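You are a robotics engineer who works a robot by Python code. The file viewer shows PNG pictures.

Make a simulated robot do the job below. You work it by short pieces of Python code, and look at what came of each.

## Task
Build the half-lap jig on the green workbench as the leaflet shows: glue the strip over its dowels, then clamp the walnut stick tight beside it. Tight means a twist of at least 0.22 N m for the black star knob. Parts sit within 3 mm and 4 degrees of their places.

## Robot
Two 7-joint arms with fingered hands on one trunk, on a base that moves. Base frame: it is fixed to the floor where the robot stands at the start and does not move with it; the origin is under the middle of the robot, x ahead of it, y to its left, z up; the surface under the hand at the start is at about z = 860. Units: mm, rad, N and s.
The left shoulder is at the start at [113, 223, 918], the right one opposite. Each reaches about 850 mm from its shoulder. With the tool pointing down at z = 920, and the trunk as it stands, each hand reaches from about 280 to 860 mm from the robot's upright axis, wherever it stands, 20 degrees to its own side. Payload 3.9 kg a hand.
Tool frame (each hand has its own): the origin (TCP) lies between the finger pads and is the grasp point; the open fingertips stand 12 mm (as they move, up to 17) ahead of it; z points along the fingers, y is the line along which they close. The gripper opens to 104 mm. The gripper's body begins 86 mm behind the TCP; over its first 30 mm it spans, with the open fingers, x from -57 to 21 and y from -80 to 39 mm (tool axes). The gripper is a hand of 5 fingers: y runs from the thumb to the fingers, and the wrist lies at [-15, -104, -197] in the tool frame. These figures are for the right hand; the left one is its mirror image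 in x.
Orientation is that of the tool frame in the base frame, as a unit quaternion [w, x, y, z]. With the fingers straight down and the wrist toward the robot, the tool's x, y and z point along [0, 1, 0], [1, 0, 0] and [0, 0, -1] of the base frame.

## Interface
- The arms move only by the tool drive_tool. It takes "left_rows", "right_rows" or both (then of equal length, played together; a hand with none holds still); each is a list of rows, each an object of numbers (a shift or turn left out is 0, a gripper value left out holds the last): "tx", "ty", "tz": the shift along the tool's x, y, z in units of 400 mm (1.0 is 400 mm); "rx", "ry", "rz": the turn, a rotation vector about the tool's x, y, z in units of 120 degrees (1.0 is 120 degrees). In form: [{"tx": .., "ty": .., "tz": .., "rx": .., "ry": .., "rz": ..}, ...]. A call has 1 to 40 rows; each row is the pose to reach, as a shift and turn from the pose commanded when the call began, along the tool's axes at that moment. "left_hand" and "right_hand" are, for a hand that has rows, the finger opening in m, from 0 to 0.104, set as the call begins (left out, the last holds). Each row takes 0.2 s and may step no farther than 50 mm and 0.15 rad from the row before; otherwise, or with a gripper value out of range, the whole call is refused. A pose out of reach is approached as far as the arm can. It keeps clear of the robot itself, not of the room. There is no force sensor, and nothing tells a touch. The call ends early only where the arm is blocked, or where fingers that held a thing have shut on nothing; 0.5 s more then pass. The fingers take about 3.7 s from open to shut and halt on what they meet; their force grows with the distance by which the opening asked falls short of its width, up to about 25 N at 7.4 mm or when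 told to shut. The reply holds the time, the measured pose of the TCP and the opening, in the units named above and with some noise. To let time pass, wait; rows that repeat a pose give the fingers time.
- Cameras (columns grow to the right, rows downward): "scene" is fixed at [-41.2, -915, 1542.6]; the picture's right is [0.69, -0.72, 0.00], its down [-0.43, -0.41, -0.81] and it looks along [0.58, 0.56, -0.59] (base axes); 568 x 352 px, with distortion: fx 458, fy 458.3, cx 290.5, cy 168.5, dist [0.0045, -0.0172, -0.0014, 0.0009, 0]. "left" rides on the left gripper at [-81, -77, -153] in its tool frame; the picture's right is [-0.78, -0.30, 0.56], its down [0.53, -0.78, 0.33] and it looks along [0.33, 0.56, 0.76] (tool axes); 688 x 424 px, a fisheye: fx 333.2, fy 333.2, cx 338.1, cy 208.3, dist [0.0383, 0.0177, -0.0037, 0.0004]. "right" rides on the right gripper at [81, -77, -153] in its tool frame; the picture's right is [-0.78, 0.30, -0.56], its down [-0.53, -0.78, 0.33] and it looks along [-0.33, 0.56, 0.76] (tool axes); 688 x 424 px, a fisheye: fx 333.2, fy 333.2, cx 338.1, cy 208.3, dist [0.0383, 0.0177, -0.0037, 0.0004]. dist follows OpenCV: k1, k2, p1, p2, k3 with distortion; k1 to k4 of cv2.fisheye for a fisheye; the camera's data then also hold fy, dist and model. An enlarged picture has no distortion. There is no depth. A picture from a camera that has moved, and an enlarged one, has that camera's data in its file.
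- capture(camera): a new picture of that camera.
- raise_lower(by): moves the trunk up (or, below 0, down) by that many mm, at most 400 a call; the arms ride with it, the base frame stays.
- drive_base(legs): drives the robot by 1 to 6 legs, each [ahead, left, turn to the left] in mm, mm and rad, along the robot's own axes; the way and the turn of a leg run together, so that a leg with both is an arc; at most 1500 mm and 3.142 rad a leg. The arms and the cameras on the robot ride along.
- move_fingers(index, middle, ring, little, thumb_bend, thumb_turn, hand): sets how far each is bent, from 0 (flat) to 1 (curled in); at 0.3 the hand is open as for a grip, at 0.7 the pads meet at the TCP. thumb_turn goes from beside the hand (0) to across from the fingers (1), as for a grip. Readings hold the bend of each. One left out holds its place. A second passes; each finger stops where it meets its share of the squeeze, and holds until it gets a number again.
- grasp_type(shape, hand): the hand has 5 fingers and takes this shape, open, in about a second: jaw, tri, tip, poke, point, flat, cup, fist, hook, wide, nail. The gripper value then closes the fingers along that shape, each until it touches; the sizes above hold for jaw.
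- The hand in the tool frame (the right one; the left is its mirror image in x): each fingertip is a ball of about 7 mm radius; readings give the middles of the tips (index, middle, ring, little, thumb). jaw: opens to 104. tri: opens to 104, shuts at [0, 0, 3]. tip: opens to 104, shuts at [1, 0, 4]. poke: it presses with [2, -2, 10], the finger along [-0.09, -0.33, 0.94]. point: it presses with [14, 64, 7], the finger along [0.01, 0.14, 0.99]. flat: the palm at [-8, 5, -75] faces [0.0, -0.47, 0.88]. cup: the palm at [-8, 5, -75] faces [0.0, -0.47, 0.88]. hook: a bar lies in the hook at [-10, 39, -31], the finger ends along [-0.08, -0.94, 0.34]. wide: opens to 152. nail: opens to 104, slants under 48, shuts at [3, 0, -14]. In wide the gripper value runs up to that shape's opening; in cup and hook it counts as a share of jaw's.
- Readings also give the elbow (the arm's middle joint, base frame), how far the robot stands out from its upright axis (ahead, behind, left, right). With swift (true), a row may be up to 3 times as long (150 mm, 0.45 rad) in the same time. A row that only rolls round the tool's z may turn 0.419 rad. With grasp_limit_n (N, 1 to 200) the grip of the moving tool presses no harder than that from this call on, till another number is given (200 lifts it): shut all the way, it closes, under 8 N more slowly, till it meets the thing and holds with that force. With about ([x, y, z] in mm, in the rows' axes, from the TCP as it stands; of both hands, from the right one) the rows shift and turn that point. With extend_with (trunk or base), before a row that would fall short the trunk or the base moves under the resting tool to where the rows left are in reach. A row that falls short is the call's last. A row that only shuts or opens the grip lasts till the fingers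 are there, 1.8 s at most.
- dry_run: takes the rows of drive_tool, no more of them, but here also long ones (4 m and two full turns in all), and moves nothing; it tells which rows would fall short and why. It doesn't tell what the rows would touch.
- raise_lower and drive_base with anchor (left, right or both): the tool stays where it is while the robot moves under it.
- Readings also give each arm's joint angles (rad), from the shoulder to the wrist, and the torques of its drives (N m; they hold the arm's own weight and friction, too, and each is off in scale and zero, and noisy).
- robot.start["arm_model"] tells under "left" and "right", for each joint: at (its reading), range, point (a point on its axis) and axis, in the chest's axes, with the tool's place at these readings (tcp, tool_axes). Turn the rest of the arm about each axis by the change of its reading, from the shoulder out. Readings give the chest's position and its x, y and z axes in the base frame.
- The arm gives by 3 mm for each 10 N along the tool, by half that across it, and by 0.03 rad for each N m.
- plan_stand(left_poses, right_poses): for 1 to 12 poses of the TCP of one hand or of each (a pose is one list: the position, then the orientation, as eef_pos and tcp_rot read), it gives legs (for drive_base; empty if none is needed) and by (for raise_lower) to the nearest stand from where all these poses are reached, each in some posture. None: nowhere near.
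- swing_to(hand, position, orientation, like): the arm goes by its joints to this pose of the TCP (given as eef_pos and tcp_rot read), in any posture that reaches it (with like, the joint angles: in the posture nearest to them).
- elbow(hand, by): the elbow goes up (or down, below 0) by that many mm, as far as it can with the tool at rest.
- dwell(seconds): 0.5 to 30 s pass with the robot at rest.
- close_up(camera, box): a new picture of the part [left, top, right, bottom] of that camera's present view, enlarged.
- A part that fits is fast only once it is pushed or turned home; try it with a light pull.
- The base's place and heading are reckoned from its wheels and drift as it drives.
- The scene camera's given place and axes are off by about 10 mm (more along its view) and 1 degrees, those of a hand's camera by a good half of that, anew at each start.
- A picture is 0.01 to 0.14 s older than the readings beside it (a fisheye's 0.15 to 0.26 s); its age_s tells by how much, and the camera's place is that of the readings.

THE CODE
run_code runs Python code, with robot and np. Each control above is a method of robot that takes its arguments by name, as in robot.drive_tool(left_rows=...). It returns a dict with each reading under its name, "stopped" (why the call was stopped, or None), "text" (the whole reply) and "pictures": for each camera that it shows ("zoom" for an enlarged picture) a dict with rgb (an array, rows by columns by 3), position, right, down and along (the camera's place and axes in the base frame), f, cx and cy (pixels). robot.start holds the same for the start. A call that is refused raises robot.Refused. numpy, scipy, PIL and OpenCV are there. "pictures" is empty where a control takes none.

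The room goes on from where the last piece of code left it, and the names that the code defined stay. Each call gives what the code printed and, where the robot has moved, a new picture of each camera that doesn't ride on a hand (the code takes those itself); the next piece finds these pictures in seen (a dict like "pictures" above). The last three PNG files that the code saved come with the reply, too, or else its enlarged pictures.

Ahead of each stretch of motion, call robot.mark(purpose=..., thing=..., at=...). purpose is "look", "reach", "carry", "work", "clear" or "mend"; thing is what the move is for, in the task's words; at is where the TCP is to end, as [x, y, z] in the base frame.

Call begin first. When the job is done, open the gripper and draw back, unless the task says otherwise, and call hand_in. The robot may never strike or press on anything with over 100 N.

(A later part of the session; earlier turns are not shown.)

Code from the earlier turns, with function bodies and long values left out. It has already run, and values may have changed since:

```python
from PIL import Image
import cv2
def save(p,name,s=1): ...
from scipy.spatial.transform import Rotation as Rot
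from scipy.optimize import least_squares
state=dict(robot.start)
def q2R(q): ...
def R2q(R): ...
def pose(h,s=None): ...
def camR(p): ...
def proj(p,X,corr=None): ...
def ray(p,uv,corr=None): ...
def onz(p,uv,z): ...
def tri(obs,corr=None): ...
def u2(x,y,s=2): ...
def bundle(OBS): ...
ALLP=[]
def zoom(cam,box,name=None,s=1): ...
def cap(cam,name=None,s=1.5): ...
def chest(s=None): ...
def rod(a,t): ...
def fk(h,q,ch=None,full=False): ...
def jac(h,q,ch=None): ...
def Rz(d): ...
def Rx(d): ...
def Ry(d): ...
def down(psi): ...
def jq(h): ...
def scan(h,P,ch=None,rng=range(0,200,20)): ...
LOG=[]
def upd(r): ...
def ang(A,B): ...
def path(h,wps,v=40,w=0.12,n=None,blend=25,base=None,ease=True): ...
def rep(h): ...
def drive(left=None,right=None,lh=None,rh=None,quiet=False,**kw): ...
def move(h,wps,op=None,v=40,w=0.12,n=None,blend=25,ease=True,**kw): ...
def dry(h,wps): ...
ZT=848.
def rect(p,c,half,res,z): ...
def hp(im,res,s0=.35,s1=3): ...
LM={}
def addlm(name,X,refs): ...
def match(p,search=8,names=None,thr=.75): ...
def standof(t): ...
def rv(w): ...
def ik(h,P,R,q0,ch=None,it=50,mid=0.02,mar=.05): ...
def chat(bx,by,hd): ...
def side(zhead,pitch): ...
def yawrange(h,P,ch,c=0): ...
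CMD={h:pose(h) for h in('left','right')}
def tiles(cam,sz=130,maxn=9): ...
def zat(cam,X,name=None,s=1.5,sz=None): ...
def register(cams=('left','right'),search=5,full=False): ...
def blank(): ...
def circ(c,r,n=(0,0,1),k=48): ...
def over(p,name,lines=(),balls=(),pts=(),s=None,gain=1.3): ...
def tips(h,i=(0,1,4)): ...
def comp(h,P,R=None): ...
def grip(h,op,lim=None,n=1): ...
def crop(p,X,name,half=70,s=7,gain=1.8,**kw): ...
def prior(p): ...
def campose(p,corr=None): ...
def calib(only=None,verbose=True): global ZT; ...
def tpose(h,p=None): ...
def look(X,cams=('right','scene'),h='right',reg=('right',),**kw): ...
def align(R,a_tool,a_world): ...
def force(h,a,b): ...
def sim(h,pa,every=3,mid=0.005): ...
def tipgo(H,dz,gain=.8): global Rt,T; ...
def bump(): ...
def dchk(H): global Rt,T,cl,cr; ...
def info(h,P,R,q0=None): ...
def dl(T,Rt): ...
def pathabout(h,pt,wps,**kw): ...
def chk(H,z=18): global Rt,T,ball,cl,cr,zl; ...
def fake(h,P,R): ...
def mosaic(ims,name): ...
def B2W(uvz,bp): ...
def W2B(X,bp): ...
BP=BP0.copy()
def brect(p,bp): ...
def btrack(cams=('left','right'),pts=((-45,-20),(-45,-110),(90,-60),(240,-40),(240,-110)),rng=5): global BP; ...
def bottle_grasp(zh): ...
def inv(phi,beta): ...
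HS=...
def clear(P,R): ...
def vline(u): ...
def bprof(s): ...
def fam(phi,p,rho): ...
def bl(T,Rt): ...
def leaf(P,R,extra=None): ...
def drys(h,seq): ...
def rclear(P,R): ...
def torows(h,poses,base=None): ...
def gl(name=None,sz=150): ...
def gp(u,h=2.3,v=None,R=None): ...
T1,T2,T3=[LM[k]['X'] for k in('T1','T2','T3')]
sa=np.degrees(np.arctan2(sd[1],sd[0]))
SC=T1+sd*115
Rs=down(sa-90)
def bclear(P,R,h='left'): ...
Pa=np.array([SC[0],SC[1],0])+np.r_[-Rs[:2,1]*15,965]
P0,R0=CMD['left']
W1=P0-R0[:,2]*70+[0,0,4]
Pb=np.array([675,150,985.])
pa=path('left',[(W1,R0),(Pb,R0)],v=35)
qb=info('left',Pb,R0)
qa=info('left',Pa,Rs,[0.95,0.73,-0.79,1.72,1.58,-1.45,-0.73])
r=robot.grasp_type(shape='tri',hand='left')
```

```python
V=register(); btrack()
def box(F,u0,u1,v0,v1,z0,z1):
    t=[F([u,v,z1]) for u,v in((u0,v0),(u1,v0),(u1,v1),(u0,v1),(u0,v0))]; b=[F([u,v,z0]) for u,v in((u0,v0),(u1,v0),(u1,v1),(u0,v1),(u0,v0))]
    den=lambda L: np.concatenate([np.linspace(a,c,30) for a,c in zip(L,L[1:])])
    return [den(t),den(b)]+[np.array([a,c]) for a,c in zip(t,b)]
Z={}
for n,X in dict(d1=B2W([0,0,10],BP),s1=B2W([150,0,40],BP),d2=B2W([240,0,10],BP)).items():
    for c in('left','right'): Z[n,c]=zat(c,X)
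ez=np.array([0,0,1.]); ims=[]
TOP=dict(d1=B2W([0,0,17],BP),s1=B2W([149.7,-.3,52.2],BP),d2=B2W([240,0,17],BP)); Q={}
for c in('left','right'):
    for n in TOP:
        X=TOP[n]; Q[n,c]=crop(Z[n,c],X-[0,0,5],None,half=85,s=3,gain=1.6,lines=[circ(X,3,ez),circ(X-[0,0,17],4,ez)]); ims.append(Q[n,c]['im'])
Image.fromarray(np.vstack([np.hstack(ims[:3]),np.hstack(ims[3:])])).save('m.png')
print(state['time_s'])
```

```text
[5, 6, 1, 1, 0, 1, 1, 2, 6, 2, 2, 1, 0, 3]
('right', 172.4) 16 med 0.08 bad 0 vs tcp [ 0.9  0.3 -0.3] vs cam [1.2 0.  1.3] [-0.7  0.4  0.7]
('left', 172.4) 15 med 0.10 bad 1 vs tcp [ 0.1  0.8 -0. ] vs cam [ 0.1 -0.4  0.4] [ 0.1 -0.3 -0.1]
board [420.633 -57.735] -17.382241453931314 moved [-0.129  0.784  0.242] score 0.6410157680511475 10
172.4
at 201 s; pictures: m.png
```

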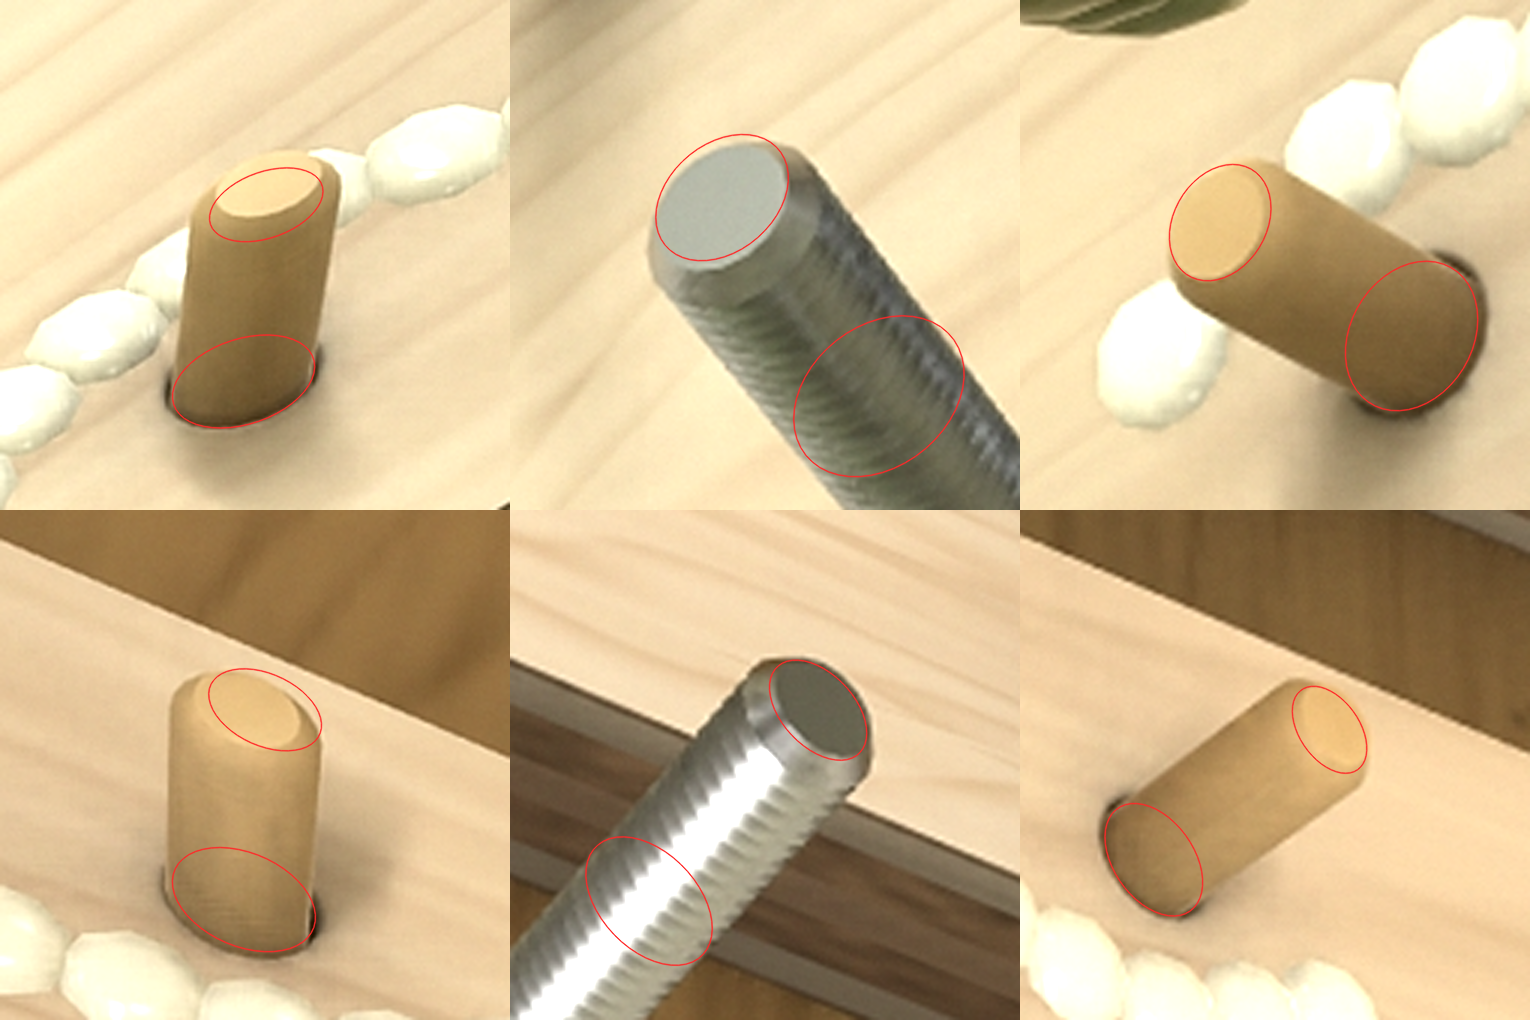

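```python
for (n,c),uv in {('d1','left'):(268,184),('s1','left'):(722-510,202),('d2','left'):(1219-1020,222),('d1','right'):(255,708-510),('s1','right'):(820-510,708-510),('d2','right'):(1332-1020,727-510)}.items(): Q[n,c]['uv']=u2(*uv,3)
for n in TOP:
    X,e=tri([(Q[n,c],Q[n,c]['uv']) for c in('left','right')]); TOP[n]=X; print(n,X,W2B(X,BP),e)
Gs=np.array([SC[0],SC[1],874.5]); Pc,_=comp('left',Gs); print(Pc)
robot.mark(purpose='reach',thing='strip',at=[float(v) for v in Gs])
move('left',[(Pc+[0,0,35],Rs),(Pc,Rs)],op=58,n=10,grasp_limit_n=18)
print(state['left_fingertips'])
pl=cap('left','a_left.png'); z=zat('right',Gs,'z1.png',sz=130)
```

```text
d1 [419.894 -58.366 895.506] [-0.517 -0.824 17.706] [0.13, 0.13]
s1 [ 563.573 -102.575  929.967] [149.808  -0.089  52.167] [0.04, 0.04]
d2 [ 649.698 -129.362  894.972] [240.003   0.076  17.172] [0.06, 0.06]
[644.225 -51.561 874.912]
left at [642.5 -50.  873.4] err [-1.7  1.6 -1.5] rot [-0.006  0.003 -0.003] open 58.1 q [ 0.799  0.728 -0.826  1.663  1.506 -1.314 -0.871] t 204.0
[[-8.6, 35.8, 4.9], [9.0, 35.9, 3.1], [24.3, -7.3, -55.8], [36.1, -7.9, -61.9], [-0.1, -36.6, 3.2]]
at 204 s; pictures: scene, a_left.png, z1.png
```

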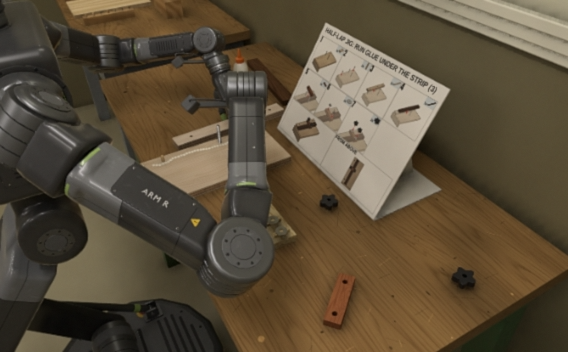

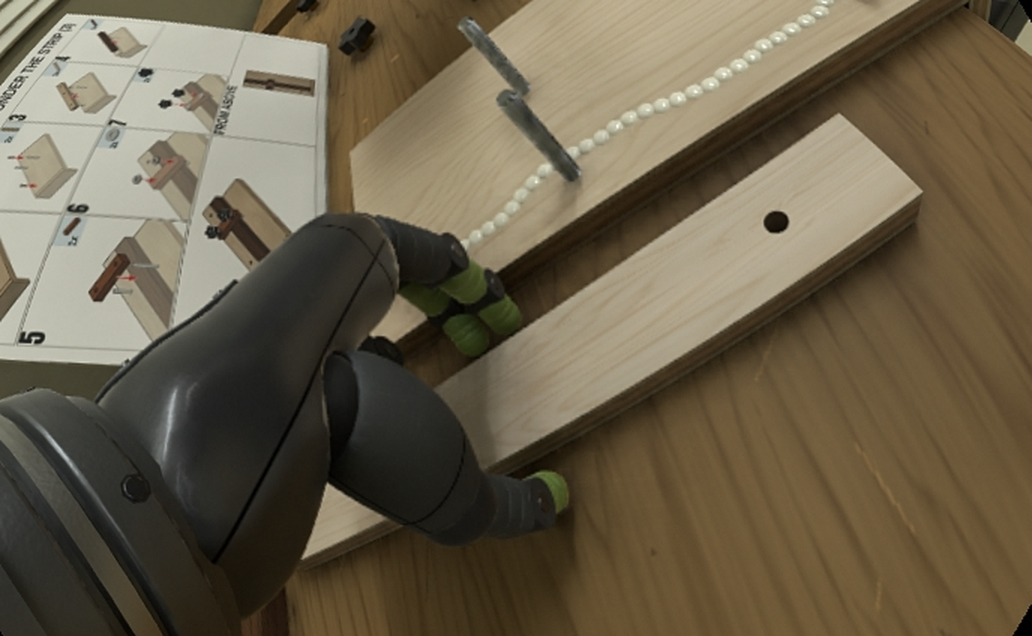

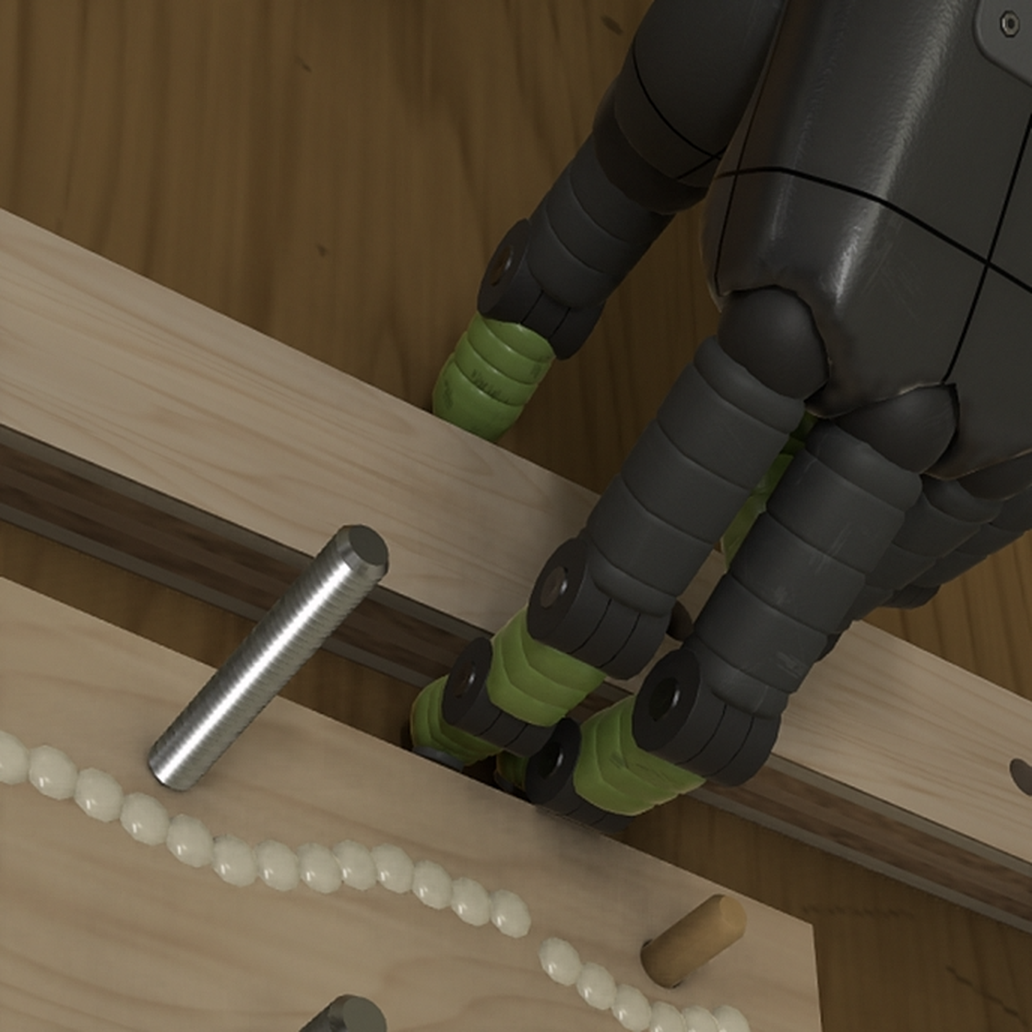

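```python
from scipy.ndimage import map_coordinates, gaussian_filter
def seg(a,b,step=3,trim=2):
    a,b=np.array(a,float),np.array(b,float); L=np.linalg.norm(b-a); t=(b-a)/L; s=np.arange(trim,L-trim+1e-6,step); return np.c_[a+s[:,None]*t,np.tile(t,(len(s),1))]
def ring(c,r,n=20):
    a=np.arange(n)*2*np.pi/n; return np.c_[c[0]+r*np.cos(a),c[1]+r*np.sin(a),np.full(n,c[2]),-np.sin(a),np.cos(a),0*a]
def efind(p,X,T,rng,pol=None,thr=2.5):
    # search along image normal; returns found uv, normal, ok, px per mm
    C,R=campose(p); dep=(X-C)@R[:,2]; uv=proj(p,X); t=proj(p,X+T*.5)-uv; t/=np.linalg.norm(t,axis=1)[:,None]; n=np.c_[t[:,1],-t[:,0]]
    sc=p['f']/np.linalg.norm(X-C,axis=1); H,W=p['rgb'].shape[:2]
    if 'sm' not in p: p['sm']=gaussian_filter(np.asarray(p['rgb']).astype(np.float32),(1.2,1.2,0))
    s=np.arange(-rng,rng+1e-6,.05); pts=uv[:,None]+n[:,None]*(s[None,:]*sc[:,None])[...,None]
    ok=(dep>20)&(pts[...,0].min(1)>3)&(pts[...,0].max(1)<W-4)&(pts[...,1].min(1)>3)&(pts[...,1].max(1)<H-4)
    I=0
    for o in(-2,0,2): I=I+np.stack([map_coordinates(p['sm'][...,k],[pts[...,1]+o*t[:,1:2],pts[...,0]+o*t[:,0:1]],order=1,mode='nearest') for k in range(3)],-1)/3
    G=gaussian_filter(I,(0,2,0),order=(0,1,0))/(.05*sc[:,None,None]); g=np.linalg.norm(G,axis=2)/1.73
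    if pol is not None: g=np.where(pol[:,None]==0,g,G.mean(2)*pol[:,None])
    i=g.argmax(1); ok&=(g.max(1)>thr)&(i>3)&(i<len(s)-4)
    return pts[np.arange(len(i)),i],n,ok,sc
def efit(ps,model,P,R,par=(),rngs=(3,1.2,.7),sig=(20,20,20,.2,.2,.2),psig=2,verbose=True,thr=2.5):
    # model(*par)-> array [x y z tx ty tz pol]; pol=+1: brighter on the left of the tangent seen from outside
    x=np.r_[np.zeros(6),par]; x0=x.copy(); sg=np.r_[sig,np.broadcast_to(psig,len(par))]
    def W(x):
        M=model(*x[6:]); Rr=R@rv(x[3:6]); return P+R@x[:3]+M[:,:3]@Rr.T,M[:,3:6]@Rr.T,M[:,6]
    for rng in rngs:
        X,T,pol=W(x); F=[efind(p,X,T,rng,pol,thr) for p in ps]
        def f(x):
            X=W(x)[0]; return np.concatenate([(((proj(p,X[ok])-uv[ok])*n[ok]).sum(1)/sc[ok]) for p,(uv,n,ok,sc) in zip(ps,F) if ok.any()])
        s=rng/5
        def g(x):
            e=f(x)/s; return np.r_[np.sign(e)*np.sqrt(np.log1p(e*e)),(x-x0)/sg]
        x=least_squares(g,x,x_scale='jac').x
    e=f(x)
    if verbose: print('efit n',[int(k[2].sum()) for k in F],'med %.2f'%np.median(abs(e)),'in %.2f'%(abs(e)<.25).mean(),'d',x[:3].round(2),np.degrees(x[3:6]).round(2),'par',x[6:].round(2))
    return P+R@x[:3],R@rv(x[3:6]),x[6:]
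def wp(M,pol): return np.c_[M,np.full(len(M),pol)]
def rectm(u0,u1,v0,v1,z=0,pol=1,step=3): 
    c=[(u0,v0,z),(u1,v0,z),(u1,v1,z),(u0,v1,z),(u0,v0,z)]; return wp(np.concatenate([seg(a,b,step) for a,b in zip(c,c[1:])]),pol)
def stripm(u0=-45,u1=275,w=21,r=4.2,r2=4.5): return np.r_[rectm(u0,u1,-w,w),wp(ring([0,0,0],r),-1),wp(ring([240,0,0],r),-1),wp(ring([150,0,0],r2),-1)]
def show(ps,M,P,R,name,cols=3,s=.75,gain=1.4,extra=()):
    ims=[]
    for p in ps:
        im=over(p,None,s=s,gain=gain,lines=extra); X=P+M[:,:3]@R.T; C,Rc=campose(p); X=X[(X-C)@Rc[:,2]>20]
        for uv in (proj(p,X)+.5)*s-.5:
            if abs(uv).max()<3000: cv2.circle(im,tuple(int(k) for k in np.round(uv*16)),20,(255,0,0),-1,cv2.LINE_AA,4)
        ims.append(im)
    h=max(i.shape[0] for i in ims); w=max(i.shape[1] for i in ims); ims=[np.pad(i,((0,h-i.shape[0]),(0,w-i.shape[1]),(0,0))) for i in ims]
    while len(ims)%cols: ims.append(ims[0]*0)
    Image.fromarray(np.vstack([np.hstack(ims[i:i+cols]) for i in range(0,len(ims),cols)])).save(name)
VV=[p for p in ALLP if p['t']==172.4 and p['cam']!='scene']
SP,SR,spar=efit(VV,stripm,T1.copy(),Rz(sa),(-45,275,21,4.2,4.5))
print(SP,Rot.from_matrix(SR).as_euler('ZYX',True))
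M=stripm(*spar); X=SP+M[:,:3]@SR.T
cnt=[efind(p,X,M[:,3:6]@SR.T,.7,M[:,6])[2].sum() for p in VV]; show([VV[i] for i in np.argsort(cnt)[::-1][:6]],M,SP,SR,'m.png')
```

```text
efit n [0, 0, 6, 9, 38, 56, 0, 127, 124, 0, 0, 0, 0, 188, 9, 1, 0, 2, 0, 0, 0, 4, 81, 0, 0, 0, 0, 123, 11, 140] med 0.05 in 0.99 d [-0.02  0.13 -0.02] [ 0.03  0.01 -0.09] par [-44.89 275.13  20.93   4.19   4.72]
[533.683 -21.504 877.956] [-14.639   0.011   0.026]
at 204 s; pictures: m.png
```

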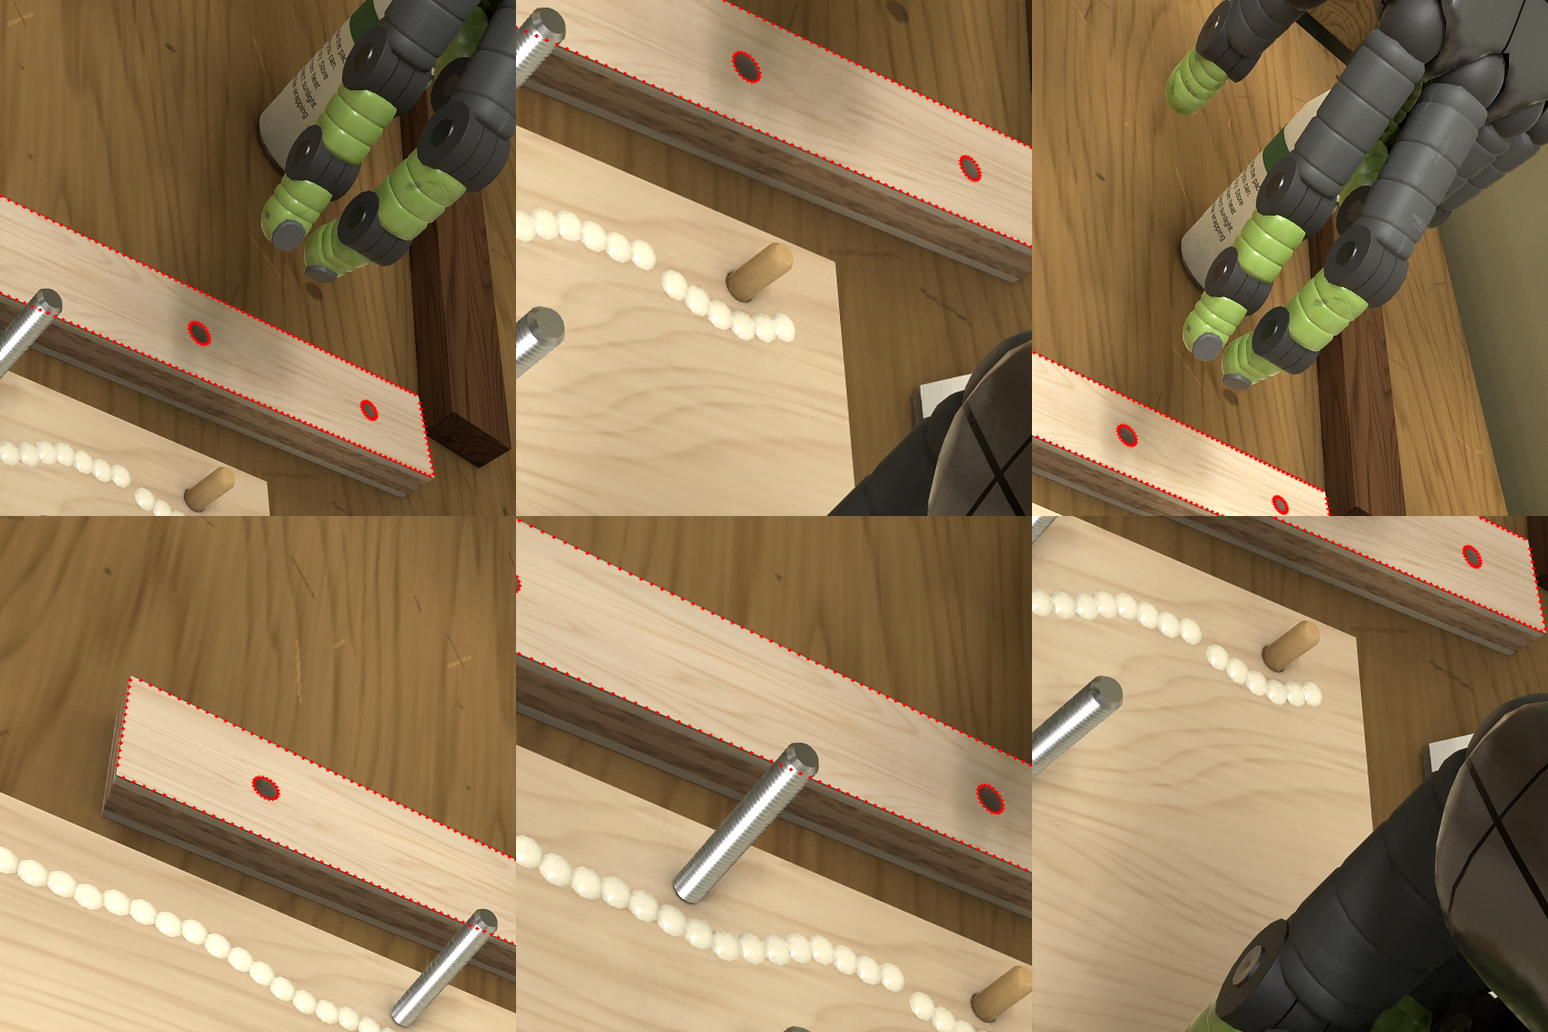

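```python
for k in('T1','T2','T3'): LM[k]['off']=True
SM=stripm(-45,275,20.95,4.2,4.73)
grip('left',0,18)
def sviews(P,R):
    return [zat('right',P+R@[u,0,0],sz=130) for u in(0,120,235)]+[zat('left',P+R@[u,0,0],sz=150) for u in(-10,70,215)]
ps=sviews(SP,SR); SP1,SR1,_=efit(ps,lambda:SM,SP,SR,rngs=(5,2,1)); print(SP1,Rot.from_matrix(SR1).as_euler('ZYX',True)); show(ps,SM,SP1,SR1,'m.png')
```

```text
left at [644.7 -50.5 874.1] err [ 0.5  1.1 -0.8] rot [-0.004  0.003 -0.001] open 35.7 q [ 0.799  0.726 -0.827  1.662  1.504 -1.314 -0.871] t 206.1
[[-9.5, 24.6, 4.1], [9.5, 25.0, 4.5], [25.3, -5.4, -64.3], [35.4, -8.1, -69.0], [-0.3, -26.0, 2.8]]
efit n [120, 147, 121, 65, 54, 29] med 0.04 in 0.94 d [-0.81  0.02 -0.03] [-0.09  0.05  0.04] par []
[532.909 -21.281 877.929] [-14.602   0.062  -0.06 ]
at 206 s; pictures: scene, m.png
```

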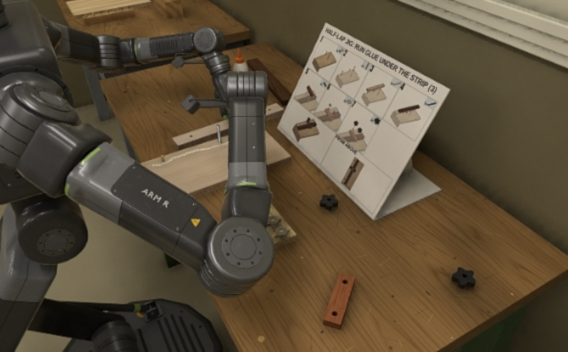

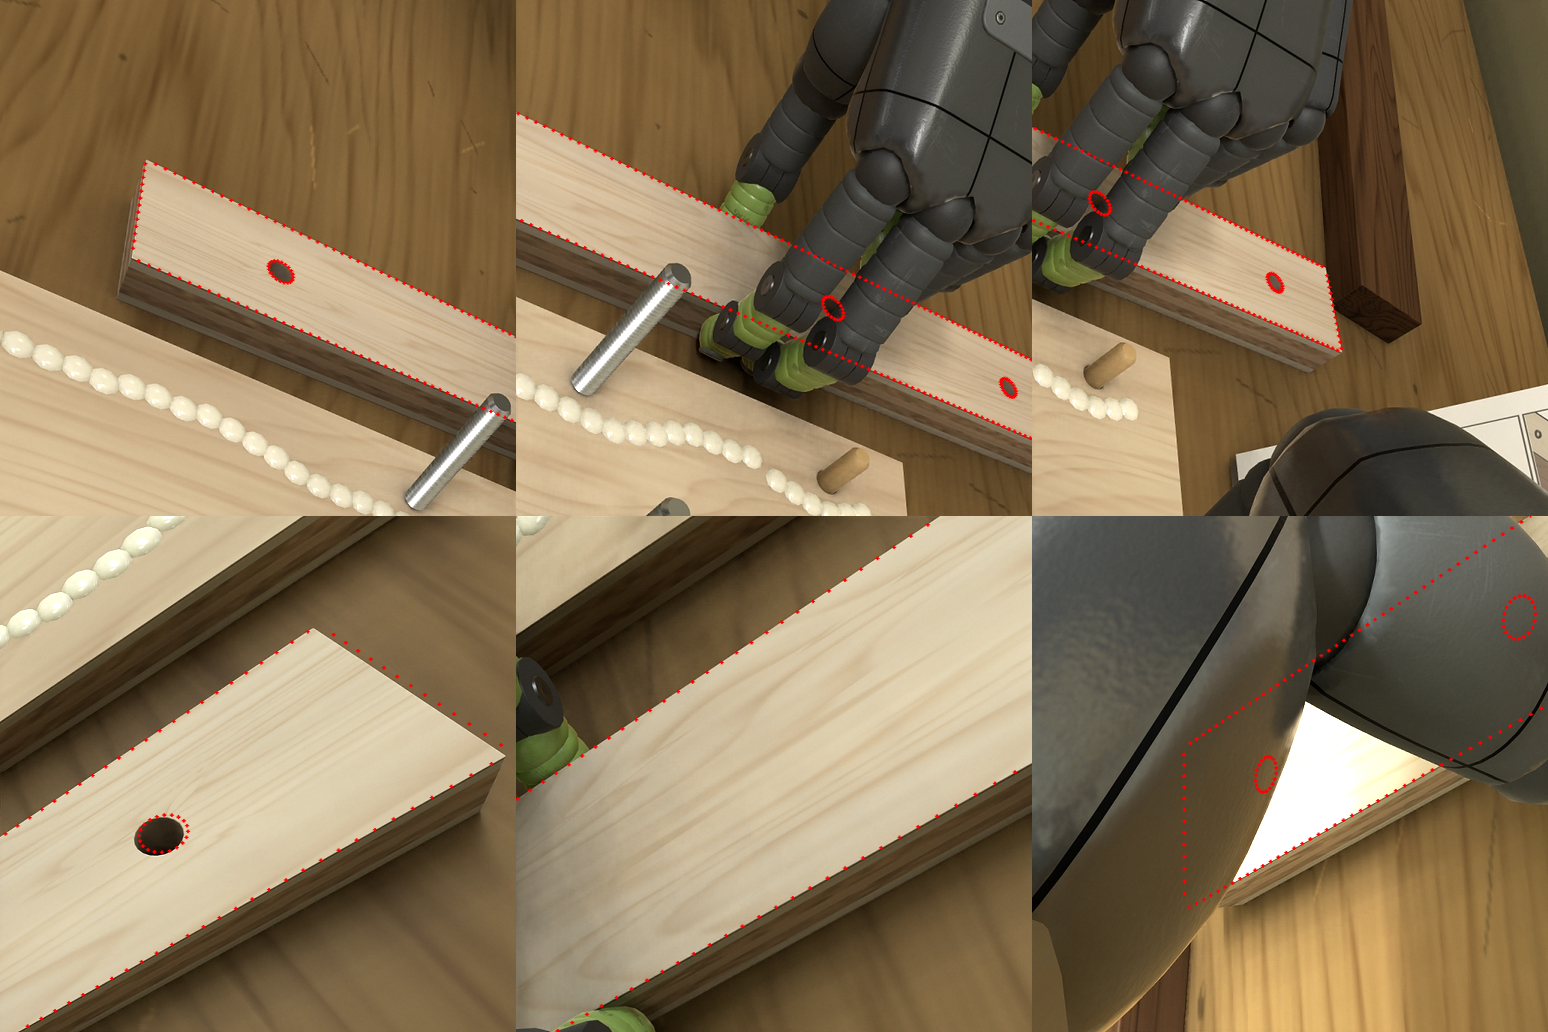

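```python
def goal(h,Pn,Rn,Pw,Rw):
    # command that takes an object now at (Pn,Rn) to (Pw,Rw)
    P,R=CMD[h]; D=Rw@Rn.T; return Pw+D@(P-Pn),D@R
RB=lambda: Rz(np.degrees(BP[2]))
Pw=B2W([0,0,18+60],BP); Pt,Rt=goal('left',SP,Rz(-14.62),Pw,RB()); P0,R0=CMD['left']; print(Pt)
robot.mark(purpose='carry',thing='strip',at=[float(v) for v in Pt-[0,0,50]])
move('left',[(P0+[0,0,25],R0),(P0+[-12,0,80],R0),(Pt,Rt)],v=18,blend=20)
V=register(); ps=sviews(Pw,RB()); show(ps,SM,Pw,RB(),'m.png'); pr=cap('right','a_right.png')
```

```text
[529.598 -93.084 952.756]
left at [528.2 -92.9 952. ] err [-1.4  0.2 -0.8] rot [ 0.002 -0.     0.001] open 35.7 q [ 0.855  0.705 -0.848  2.1    1.44  -1.395 -0.422] t 209.4
[2, 14, 0, 1, 0, 2, 1, 2, 2, 1, 0]
('left', 209.4) 17 med 0.07 bad 1 vs tcp [0.7 1.1 0.8] vs cam [ 0.3 -1.5  0.8] [-0.4 -1.3 -0.6]
('right', 209.4) 8 med 0.05 bad 0 vs tcp [ 0.9  0.1 -0.3] vs cam [ 1.2 -0.2  1.3] [-0.2  0.5  0.9]
at 209 s; pictures: scene, m.png, a_right.png
```

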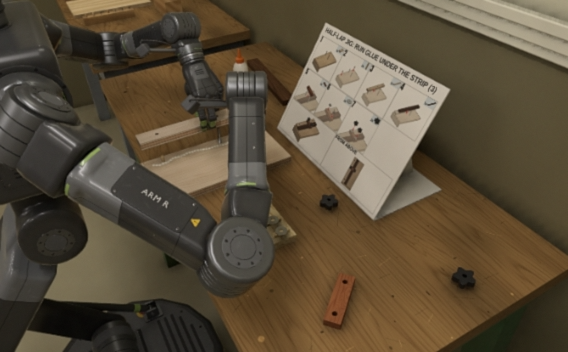

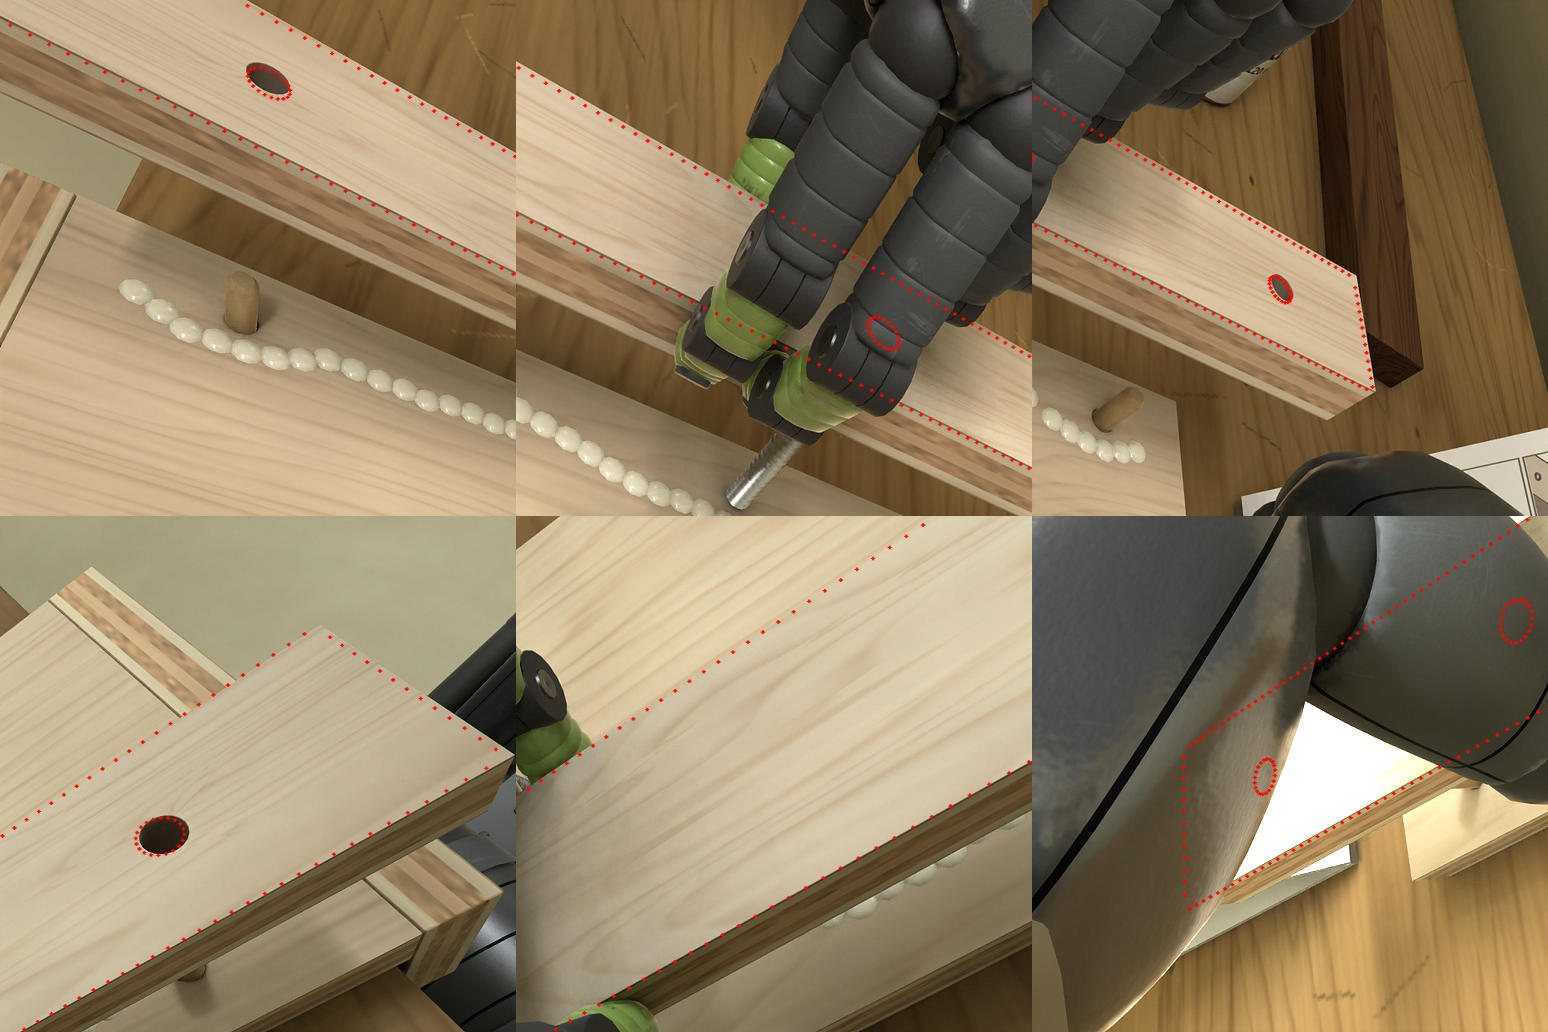

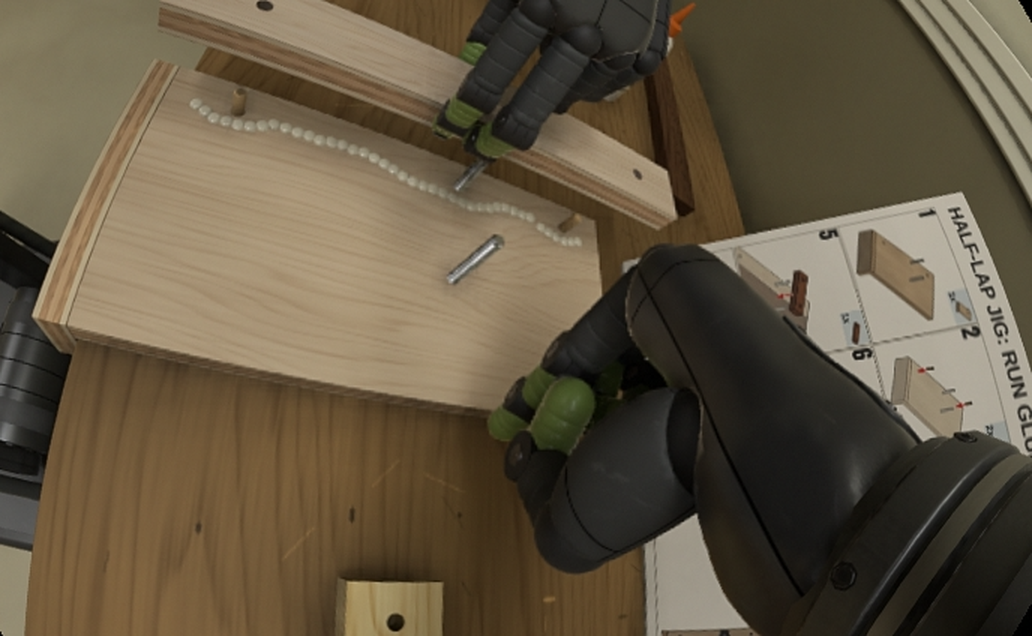

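```python
def srep(P,R):
    print('ypr',Rot.from_matrix(RB().T@R).as_euler('ZYX',True).round(2))
    for n,u in(('d1',0),('s1',150),('d2',240)): print(n,'hole bottom - top',(W2B(P+R@[u,0,-18],BP)-W2B(TOP[n],BP)).round(2),'in board',W2B(P+R@[u,0,-18],BP).round(2))
SP1,SR1,_=efit(ps,lambda:SM,Pw,RB(),rngs=(3,1.2,.7)); srep(SP1,SR1)
SP2,SR2,_=efit(ps[:3],lambda:SM,Pw,RB(),rngs=(3,1.2,.7)); srep(SP2,SR2)
```

```text
efit n [74, 57, 105, 65, 30, 33] med 0.00 in 0.97 d [-0.5   0.5   0.67] [ 0.31 -0.12 -0.2 ] par []
ypr [-0.2  -0.12  0.31]
d1 hole bottom - top [ 0.06  1.42 42.97] in board [-0.46  0.6  60.67]
s1 hole bottom - top [-0.27  0.16  8.82] in board [149.54   0.07  60.99]
d2 hole bottom - top [-0.46 -0.31 44.01] in board [239.54  -0.24  61.18]
efit n [73, 57, 105] med 0.00 in 1.00 d [-0.31  0.14  0.94] [ 0.3  -0.05 -0.1 ] par []
ypr [-0.1  -0.05  0.3 ]
d1 hole bottom - top [ 0.22  1.06 43.23] in board [-0.3   0.23 60.94]
s1 hole bottom - top [-0.1   0.06  8.89] in board [149.7   -0.03  61.06]
d2 hole bottom - top [-0.3  -0.26 43.96] in board [239.7   -0.19  61.13]
at 209 s; pictures: none, as the robot has not moved
```

```python
Rw=RB()@Rz(.18)
def sgoal(h): return B2W([149.8,-.15,h],BP)-Rw@[150,0,-18]
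Pt,Rt=goal('left',SP1,SR1,sgoal(47),Rw); print(Pt-CMD['left'][0])
pa=path('left',[(Pt+[0,0,8],Rt),(Pt,Rt)],n=7,blend=1); drive(left=pa+[pa[-1]])
def smeas(P,R,rngs=(3,1.2,.7),name='m.png'):
    V=register(); ps=sviews(P,R); P1,R1,_=efit(ps,lambda:SM,P,R,rngs=rngs); srep(P1,R1); show(ps,SM,P1,R1,name); return P1,R1
SP1,SR1=smeas(sgoal(47),Rw)
```

```text
[  0.171  -0.453 -13.91 ]
left at [529.6 -94.1 939.2] err [-0.2 -0.6  0.4] rot [-0.001  0.003  0.002] open 35.2 q [ 0.827  0.707 -0.855  2.086  1.421 -1.367 -0.442] t 211.0
[2, 12, 0, 4, 0, 2, 2, 2, 2, 1, 0]
('left', 211.0) 18 med 0.08 bad 0 vs tcp [0.3 0.9 1.3] vs cam [-1.   0.8  1.3] [-0.4 -1.3  0.4]
('right', 211.0) 9 med 0.06 bad 0 vs tcp [ 1.   0.2 -0.3] vs cam [ 1.3 -0.1  1.2] [-0.3  0.5  0.9]
efit n [92, 64, 104, 66, 31, 28] med 0.01 in 0.97 d [ 0.79 -2.99  1.38] [-0.16 -0.07  1.28] par []
ypr [ 1.46 -0.07 -0.16]
d1 hole bottom - top [ 1.14 -2.83 30.67] in board [ 0.63 -3.65 48.38]
s1 hole bottom - top [ 0.77  0.25 -3.61] in board [150.58   0.16  48.55]
d2 hole bottom - top [ 0.55  2.37 31.49] in board [240.55   2.44  48.66]
at 211 s; pictures: scene, m.png
```

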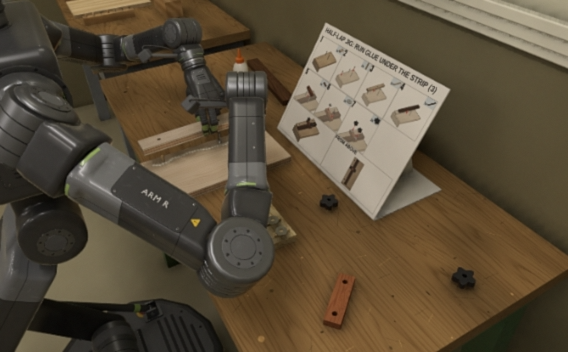

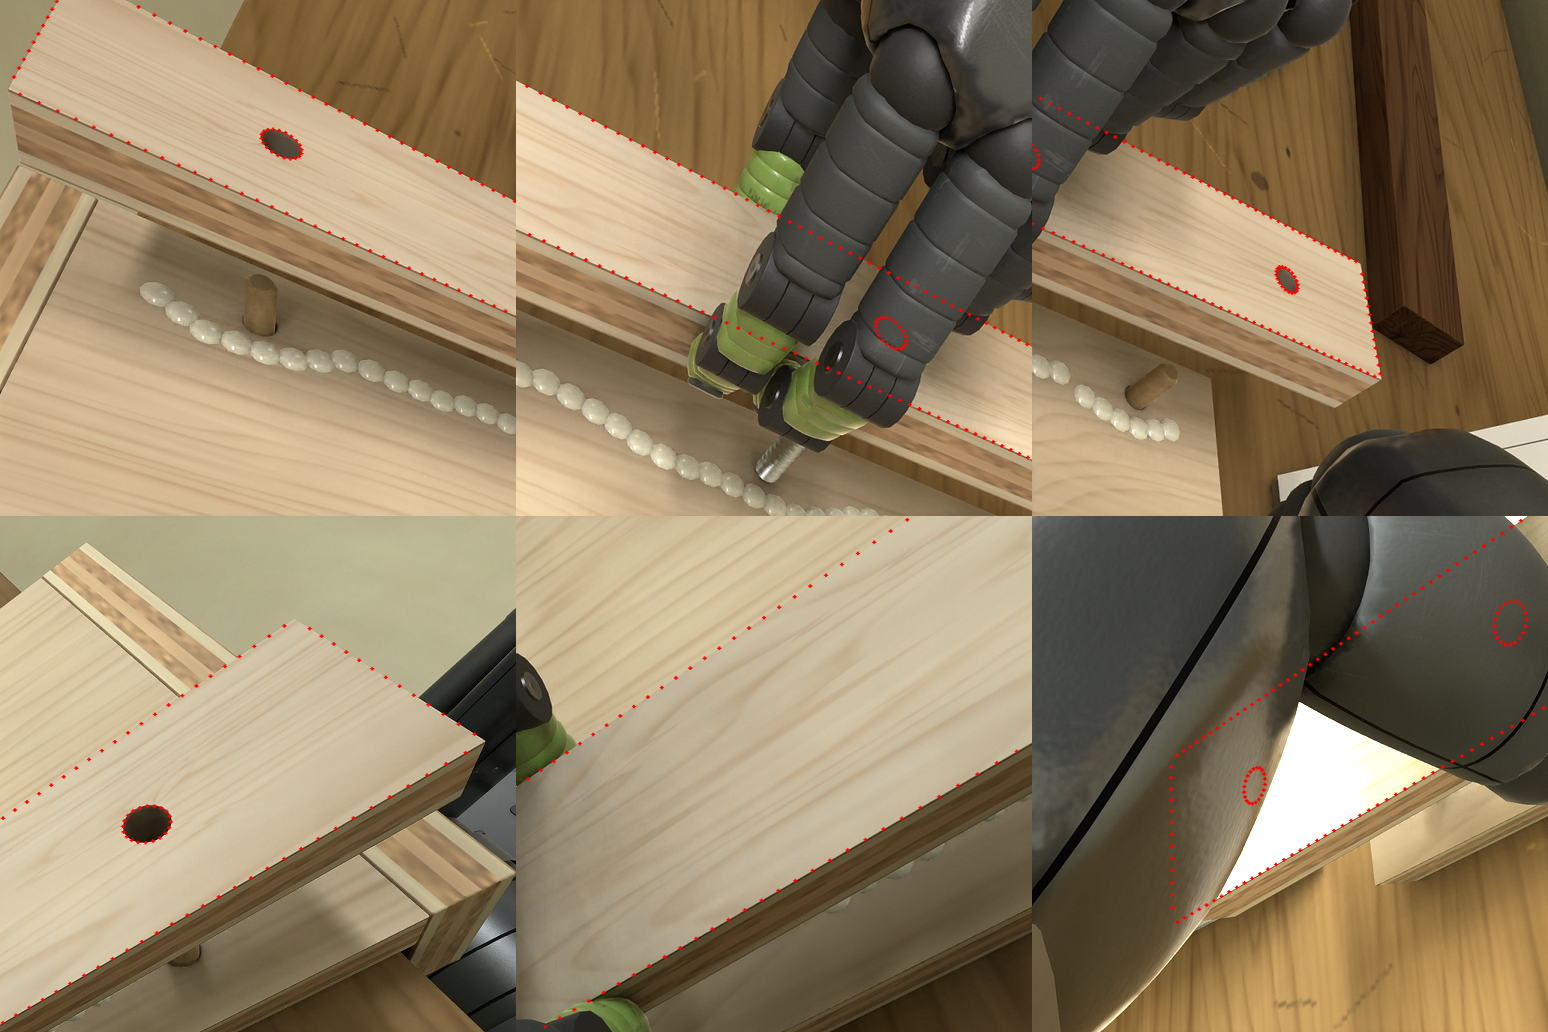

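```python
Pt,Rt=goal('left',SP1,SR1,sgoal(22),Rw); Rt=Rz(.25)@Rt; print(Pt-CMD['left'][0])
pa=path('left',[(Pt+[0,0,18],Rt),(Pt,Rt)],n=7,blend=2); drive(left=pa+[pa[-1]]*2)
SP1,SR1=smeas(sgoal(22),Rw,rngs=(5,2,.8)); print(state['left_fingertips'])
```

```text
[ -0.621   0.671 -26.515]
left at [528.6 -92.4 913.7] err [-0.5  0.5  1.4] rot [ 0.004 -0.    -0.002] open 34.2 q [ 0.784  0.709 -0.883  2.061  1.388 -1.335 -0.501] t 213.0
[3, 9, 0, 7, 2, 2, 2, 2, 2, 1, 0]
('left', 213.0) 21 med 0.09 bad 0 vs tcp [ 0.6 -0.1 -0.6] vs cam [-0.6  0.8  0.2] [0.6 0.1 0. ]
('right', 213.0) 9 med 0.05 bad 0 vs tcp [ 0.9  0.2 -0.4] vs cam [ 1.2 -0.1  1.3] [-0.3  0.5  0.9]
efit n [101, 65, 104, 69, 33, 35] med 0.04 in 0.97 d [0.6  1.   0.88] [ 0.68  0.88 -0.53] par []
ypr [-0.34  0.88  0.68]
d1 hole bottom - top [0.64 1.42 5.17] in board [ 0.13  0.59 22.88]
s1 hole bottom - top [  0.3   -0.22 -31.59] in board [150.11  -0.31  20.57]
d2 hole bottom - top [ 0.09 -0.93  2.02] in board [240.09  -0.85  19.19]
[[-7.7, 24.4, 4.1], [9.5, 25.0, 4.5], [25.2, -4.3, -66.7], [37.3, -5.1, -70.4], [-0.3, -25.2, 3.4]]
at 213 s; pictures: scene, m.png
```

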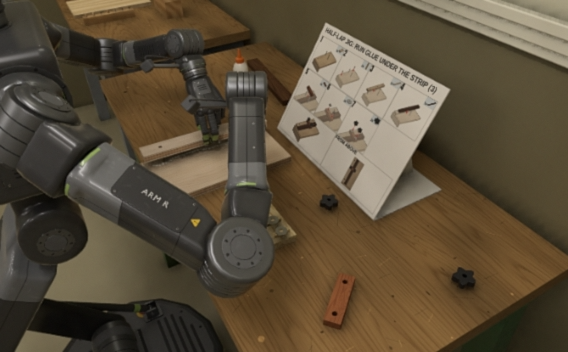

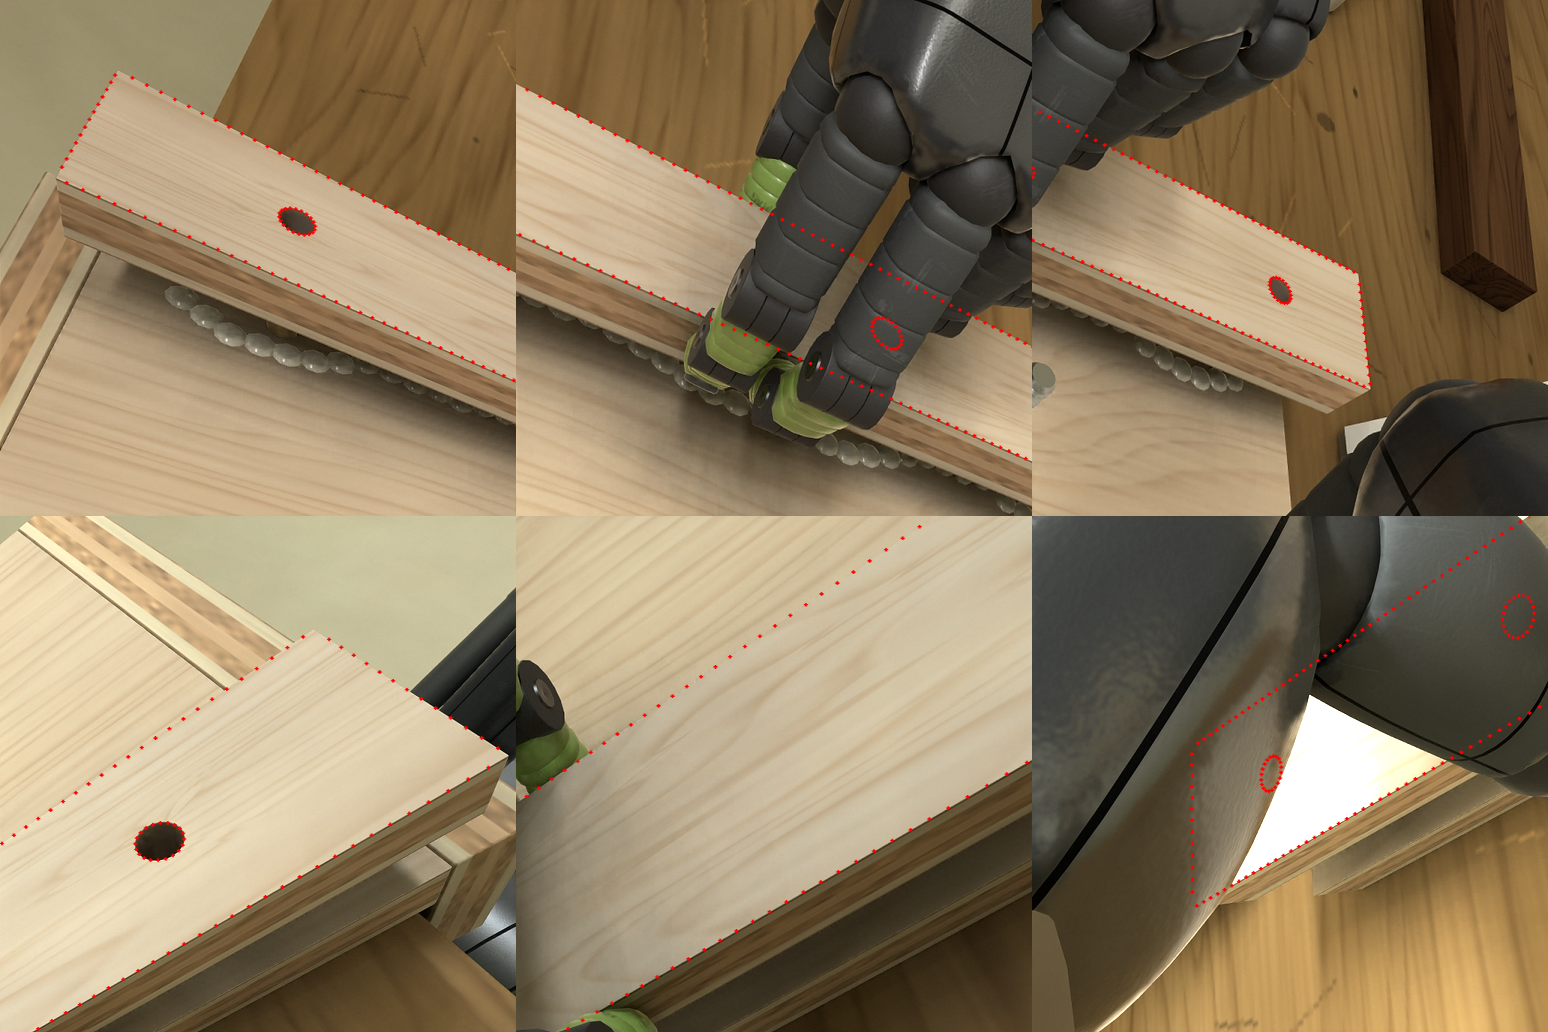

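```python
Pt,Rt=goal('left',SP1,SR1,sgoal(20),Rw); Rt=Rz(-.08)@Rt; print(Pt-CMD['left'][0])
drive(left=[(Pt,Rt),(Pt-[0,0,.5],Rt),(Pt-[0,0,1.5],Rt),(Pt-[0,0,3],Rt),(Pt-[0,0,4.5],Rt),(Pt-[0,0,6],Rt),(Pt-[0,0,7.5],Rt),(Pt-[0,0,7.5],Rt)])
print(force('left',LOG[-2],LOG[-1]))
SP1,SR1=smeas(sgoal(14),Rw,rngs=(5,2,.8)); print(state['left_fingertips'])
```

```text
[-0.489  0.14  -1.118]
left at [528.7 -92.4 905.9] err [0.  0.3 2.2] rot [-0.001  0.006  0.   ] open 34.2 q [ 0.749  0.724 -0.881  2.07   1.368 -1.297 -0.517] t 214.8
(array([ 0.2, -1.9, -4.6]), array([-1.  , -0.37, -1.32, -0.98, -0.01, -0.35, -0.09]))
[3, 2, 5, 3, 2, 2, 2, 2, 2, 1, 0]
('left', 214.8) 15 med 0.08 bad 0 vs tcp [-0.7  0.9 -1.1] vs cam [0.4 1.1 0.3] [ 1.7 -0.3 -0.8]
('right', 214.8) 9 med 0.05 bad 0 vs tcp [ 0.9  0.4 -0.2] vs cam [1.2 0.  1.3] [-0.3  0.5  0.8]
efit n [103, 64, 108, 72, 54, 29] med 0.04 in 0.99 d [-0.83  0.16 -3.42] [-0.24 -1.17  0.15] par []
ypr [ 0.34 -1.17 -0.25]
d1 hole bottom - top [-0.15  0.28 -7.12] in board [-0.66 -0.54 10.58]
s1 hole bottom - top [ -0.51   0.43 -38.53] in board [149.3    0.34  13.64]
d2 hole bottom - top [-0.72  0.8  -1.7 ] in board [239.28   0.87  15.47]
[[-7.7, 24.4, 4.1], [9.5, 25.0, 4.5], [25.2, -4.3, -66.7], [37.3, -5.1, -70.4], [-0.3, -25.2, 3.4]]
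at 215 s; pictures: scene, m.png
```

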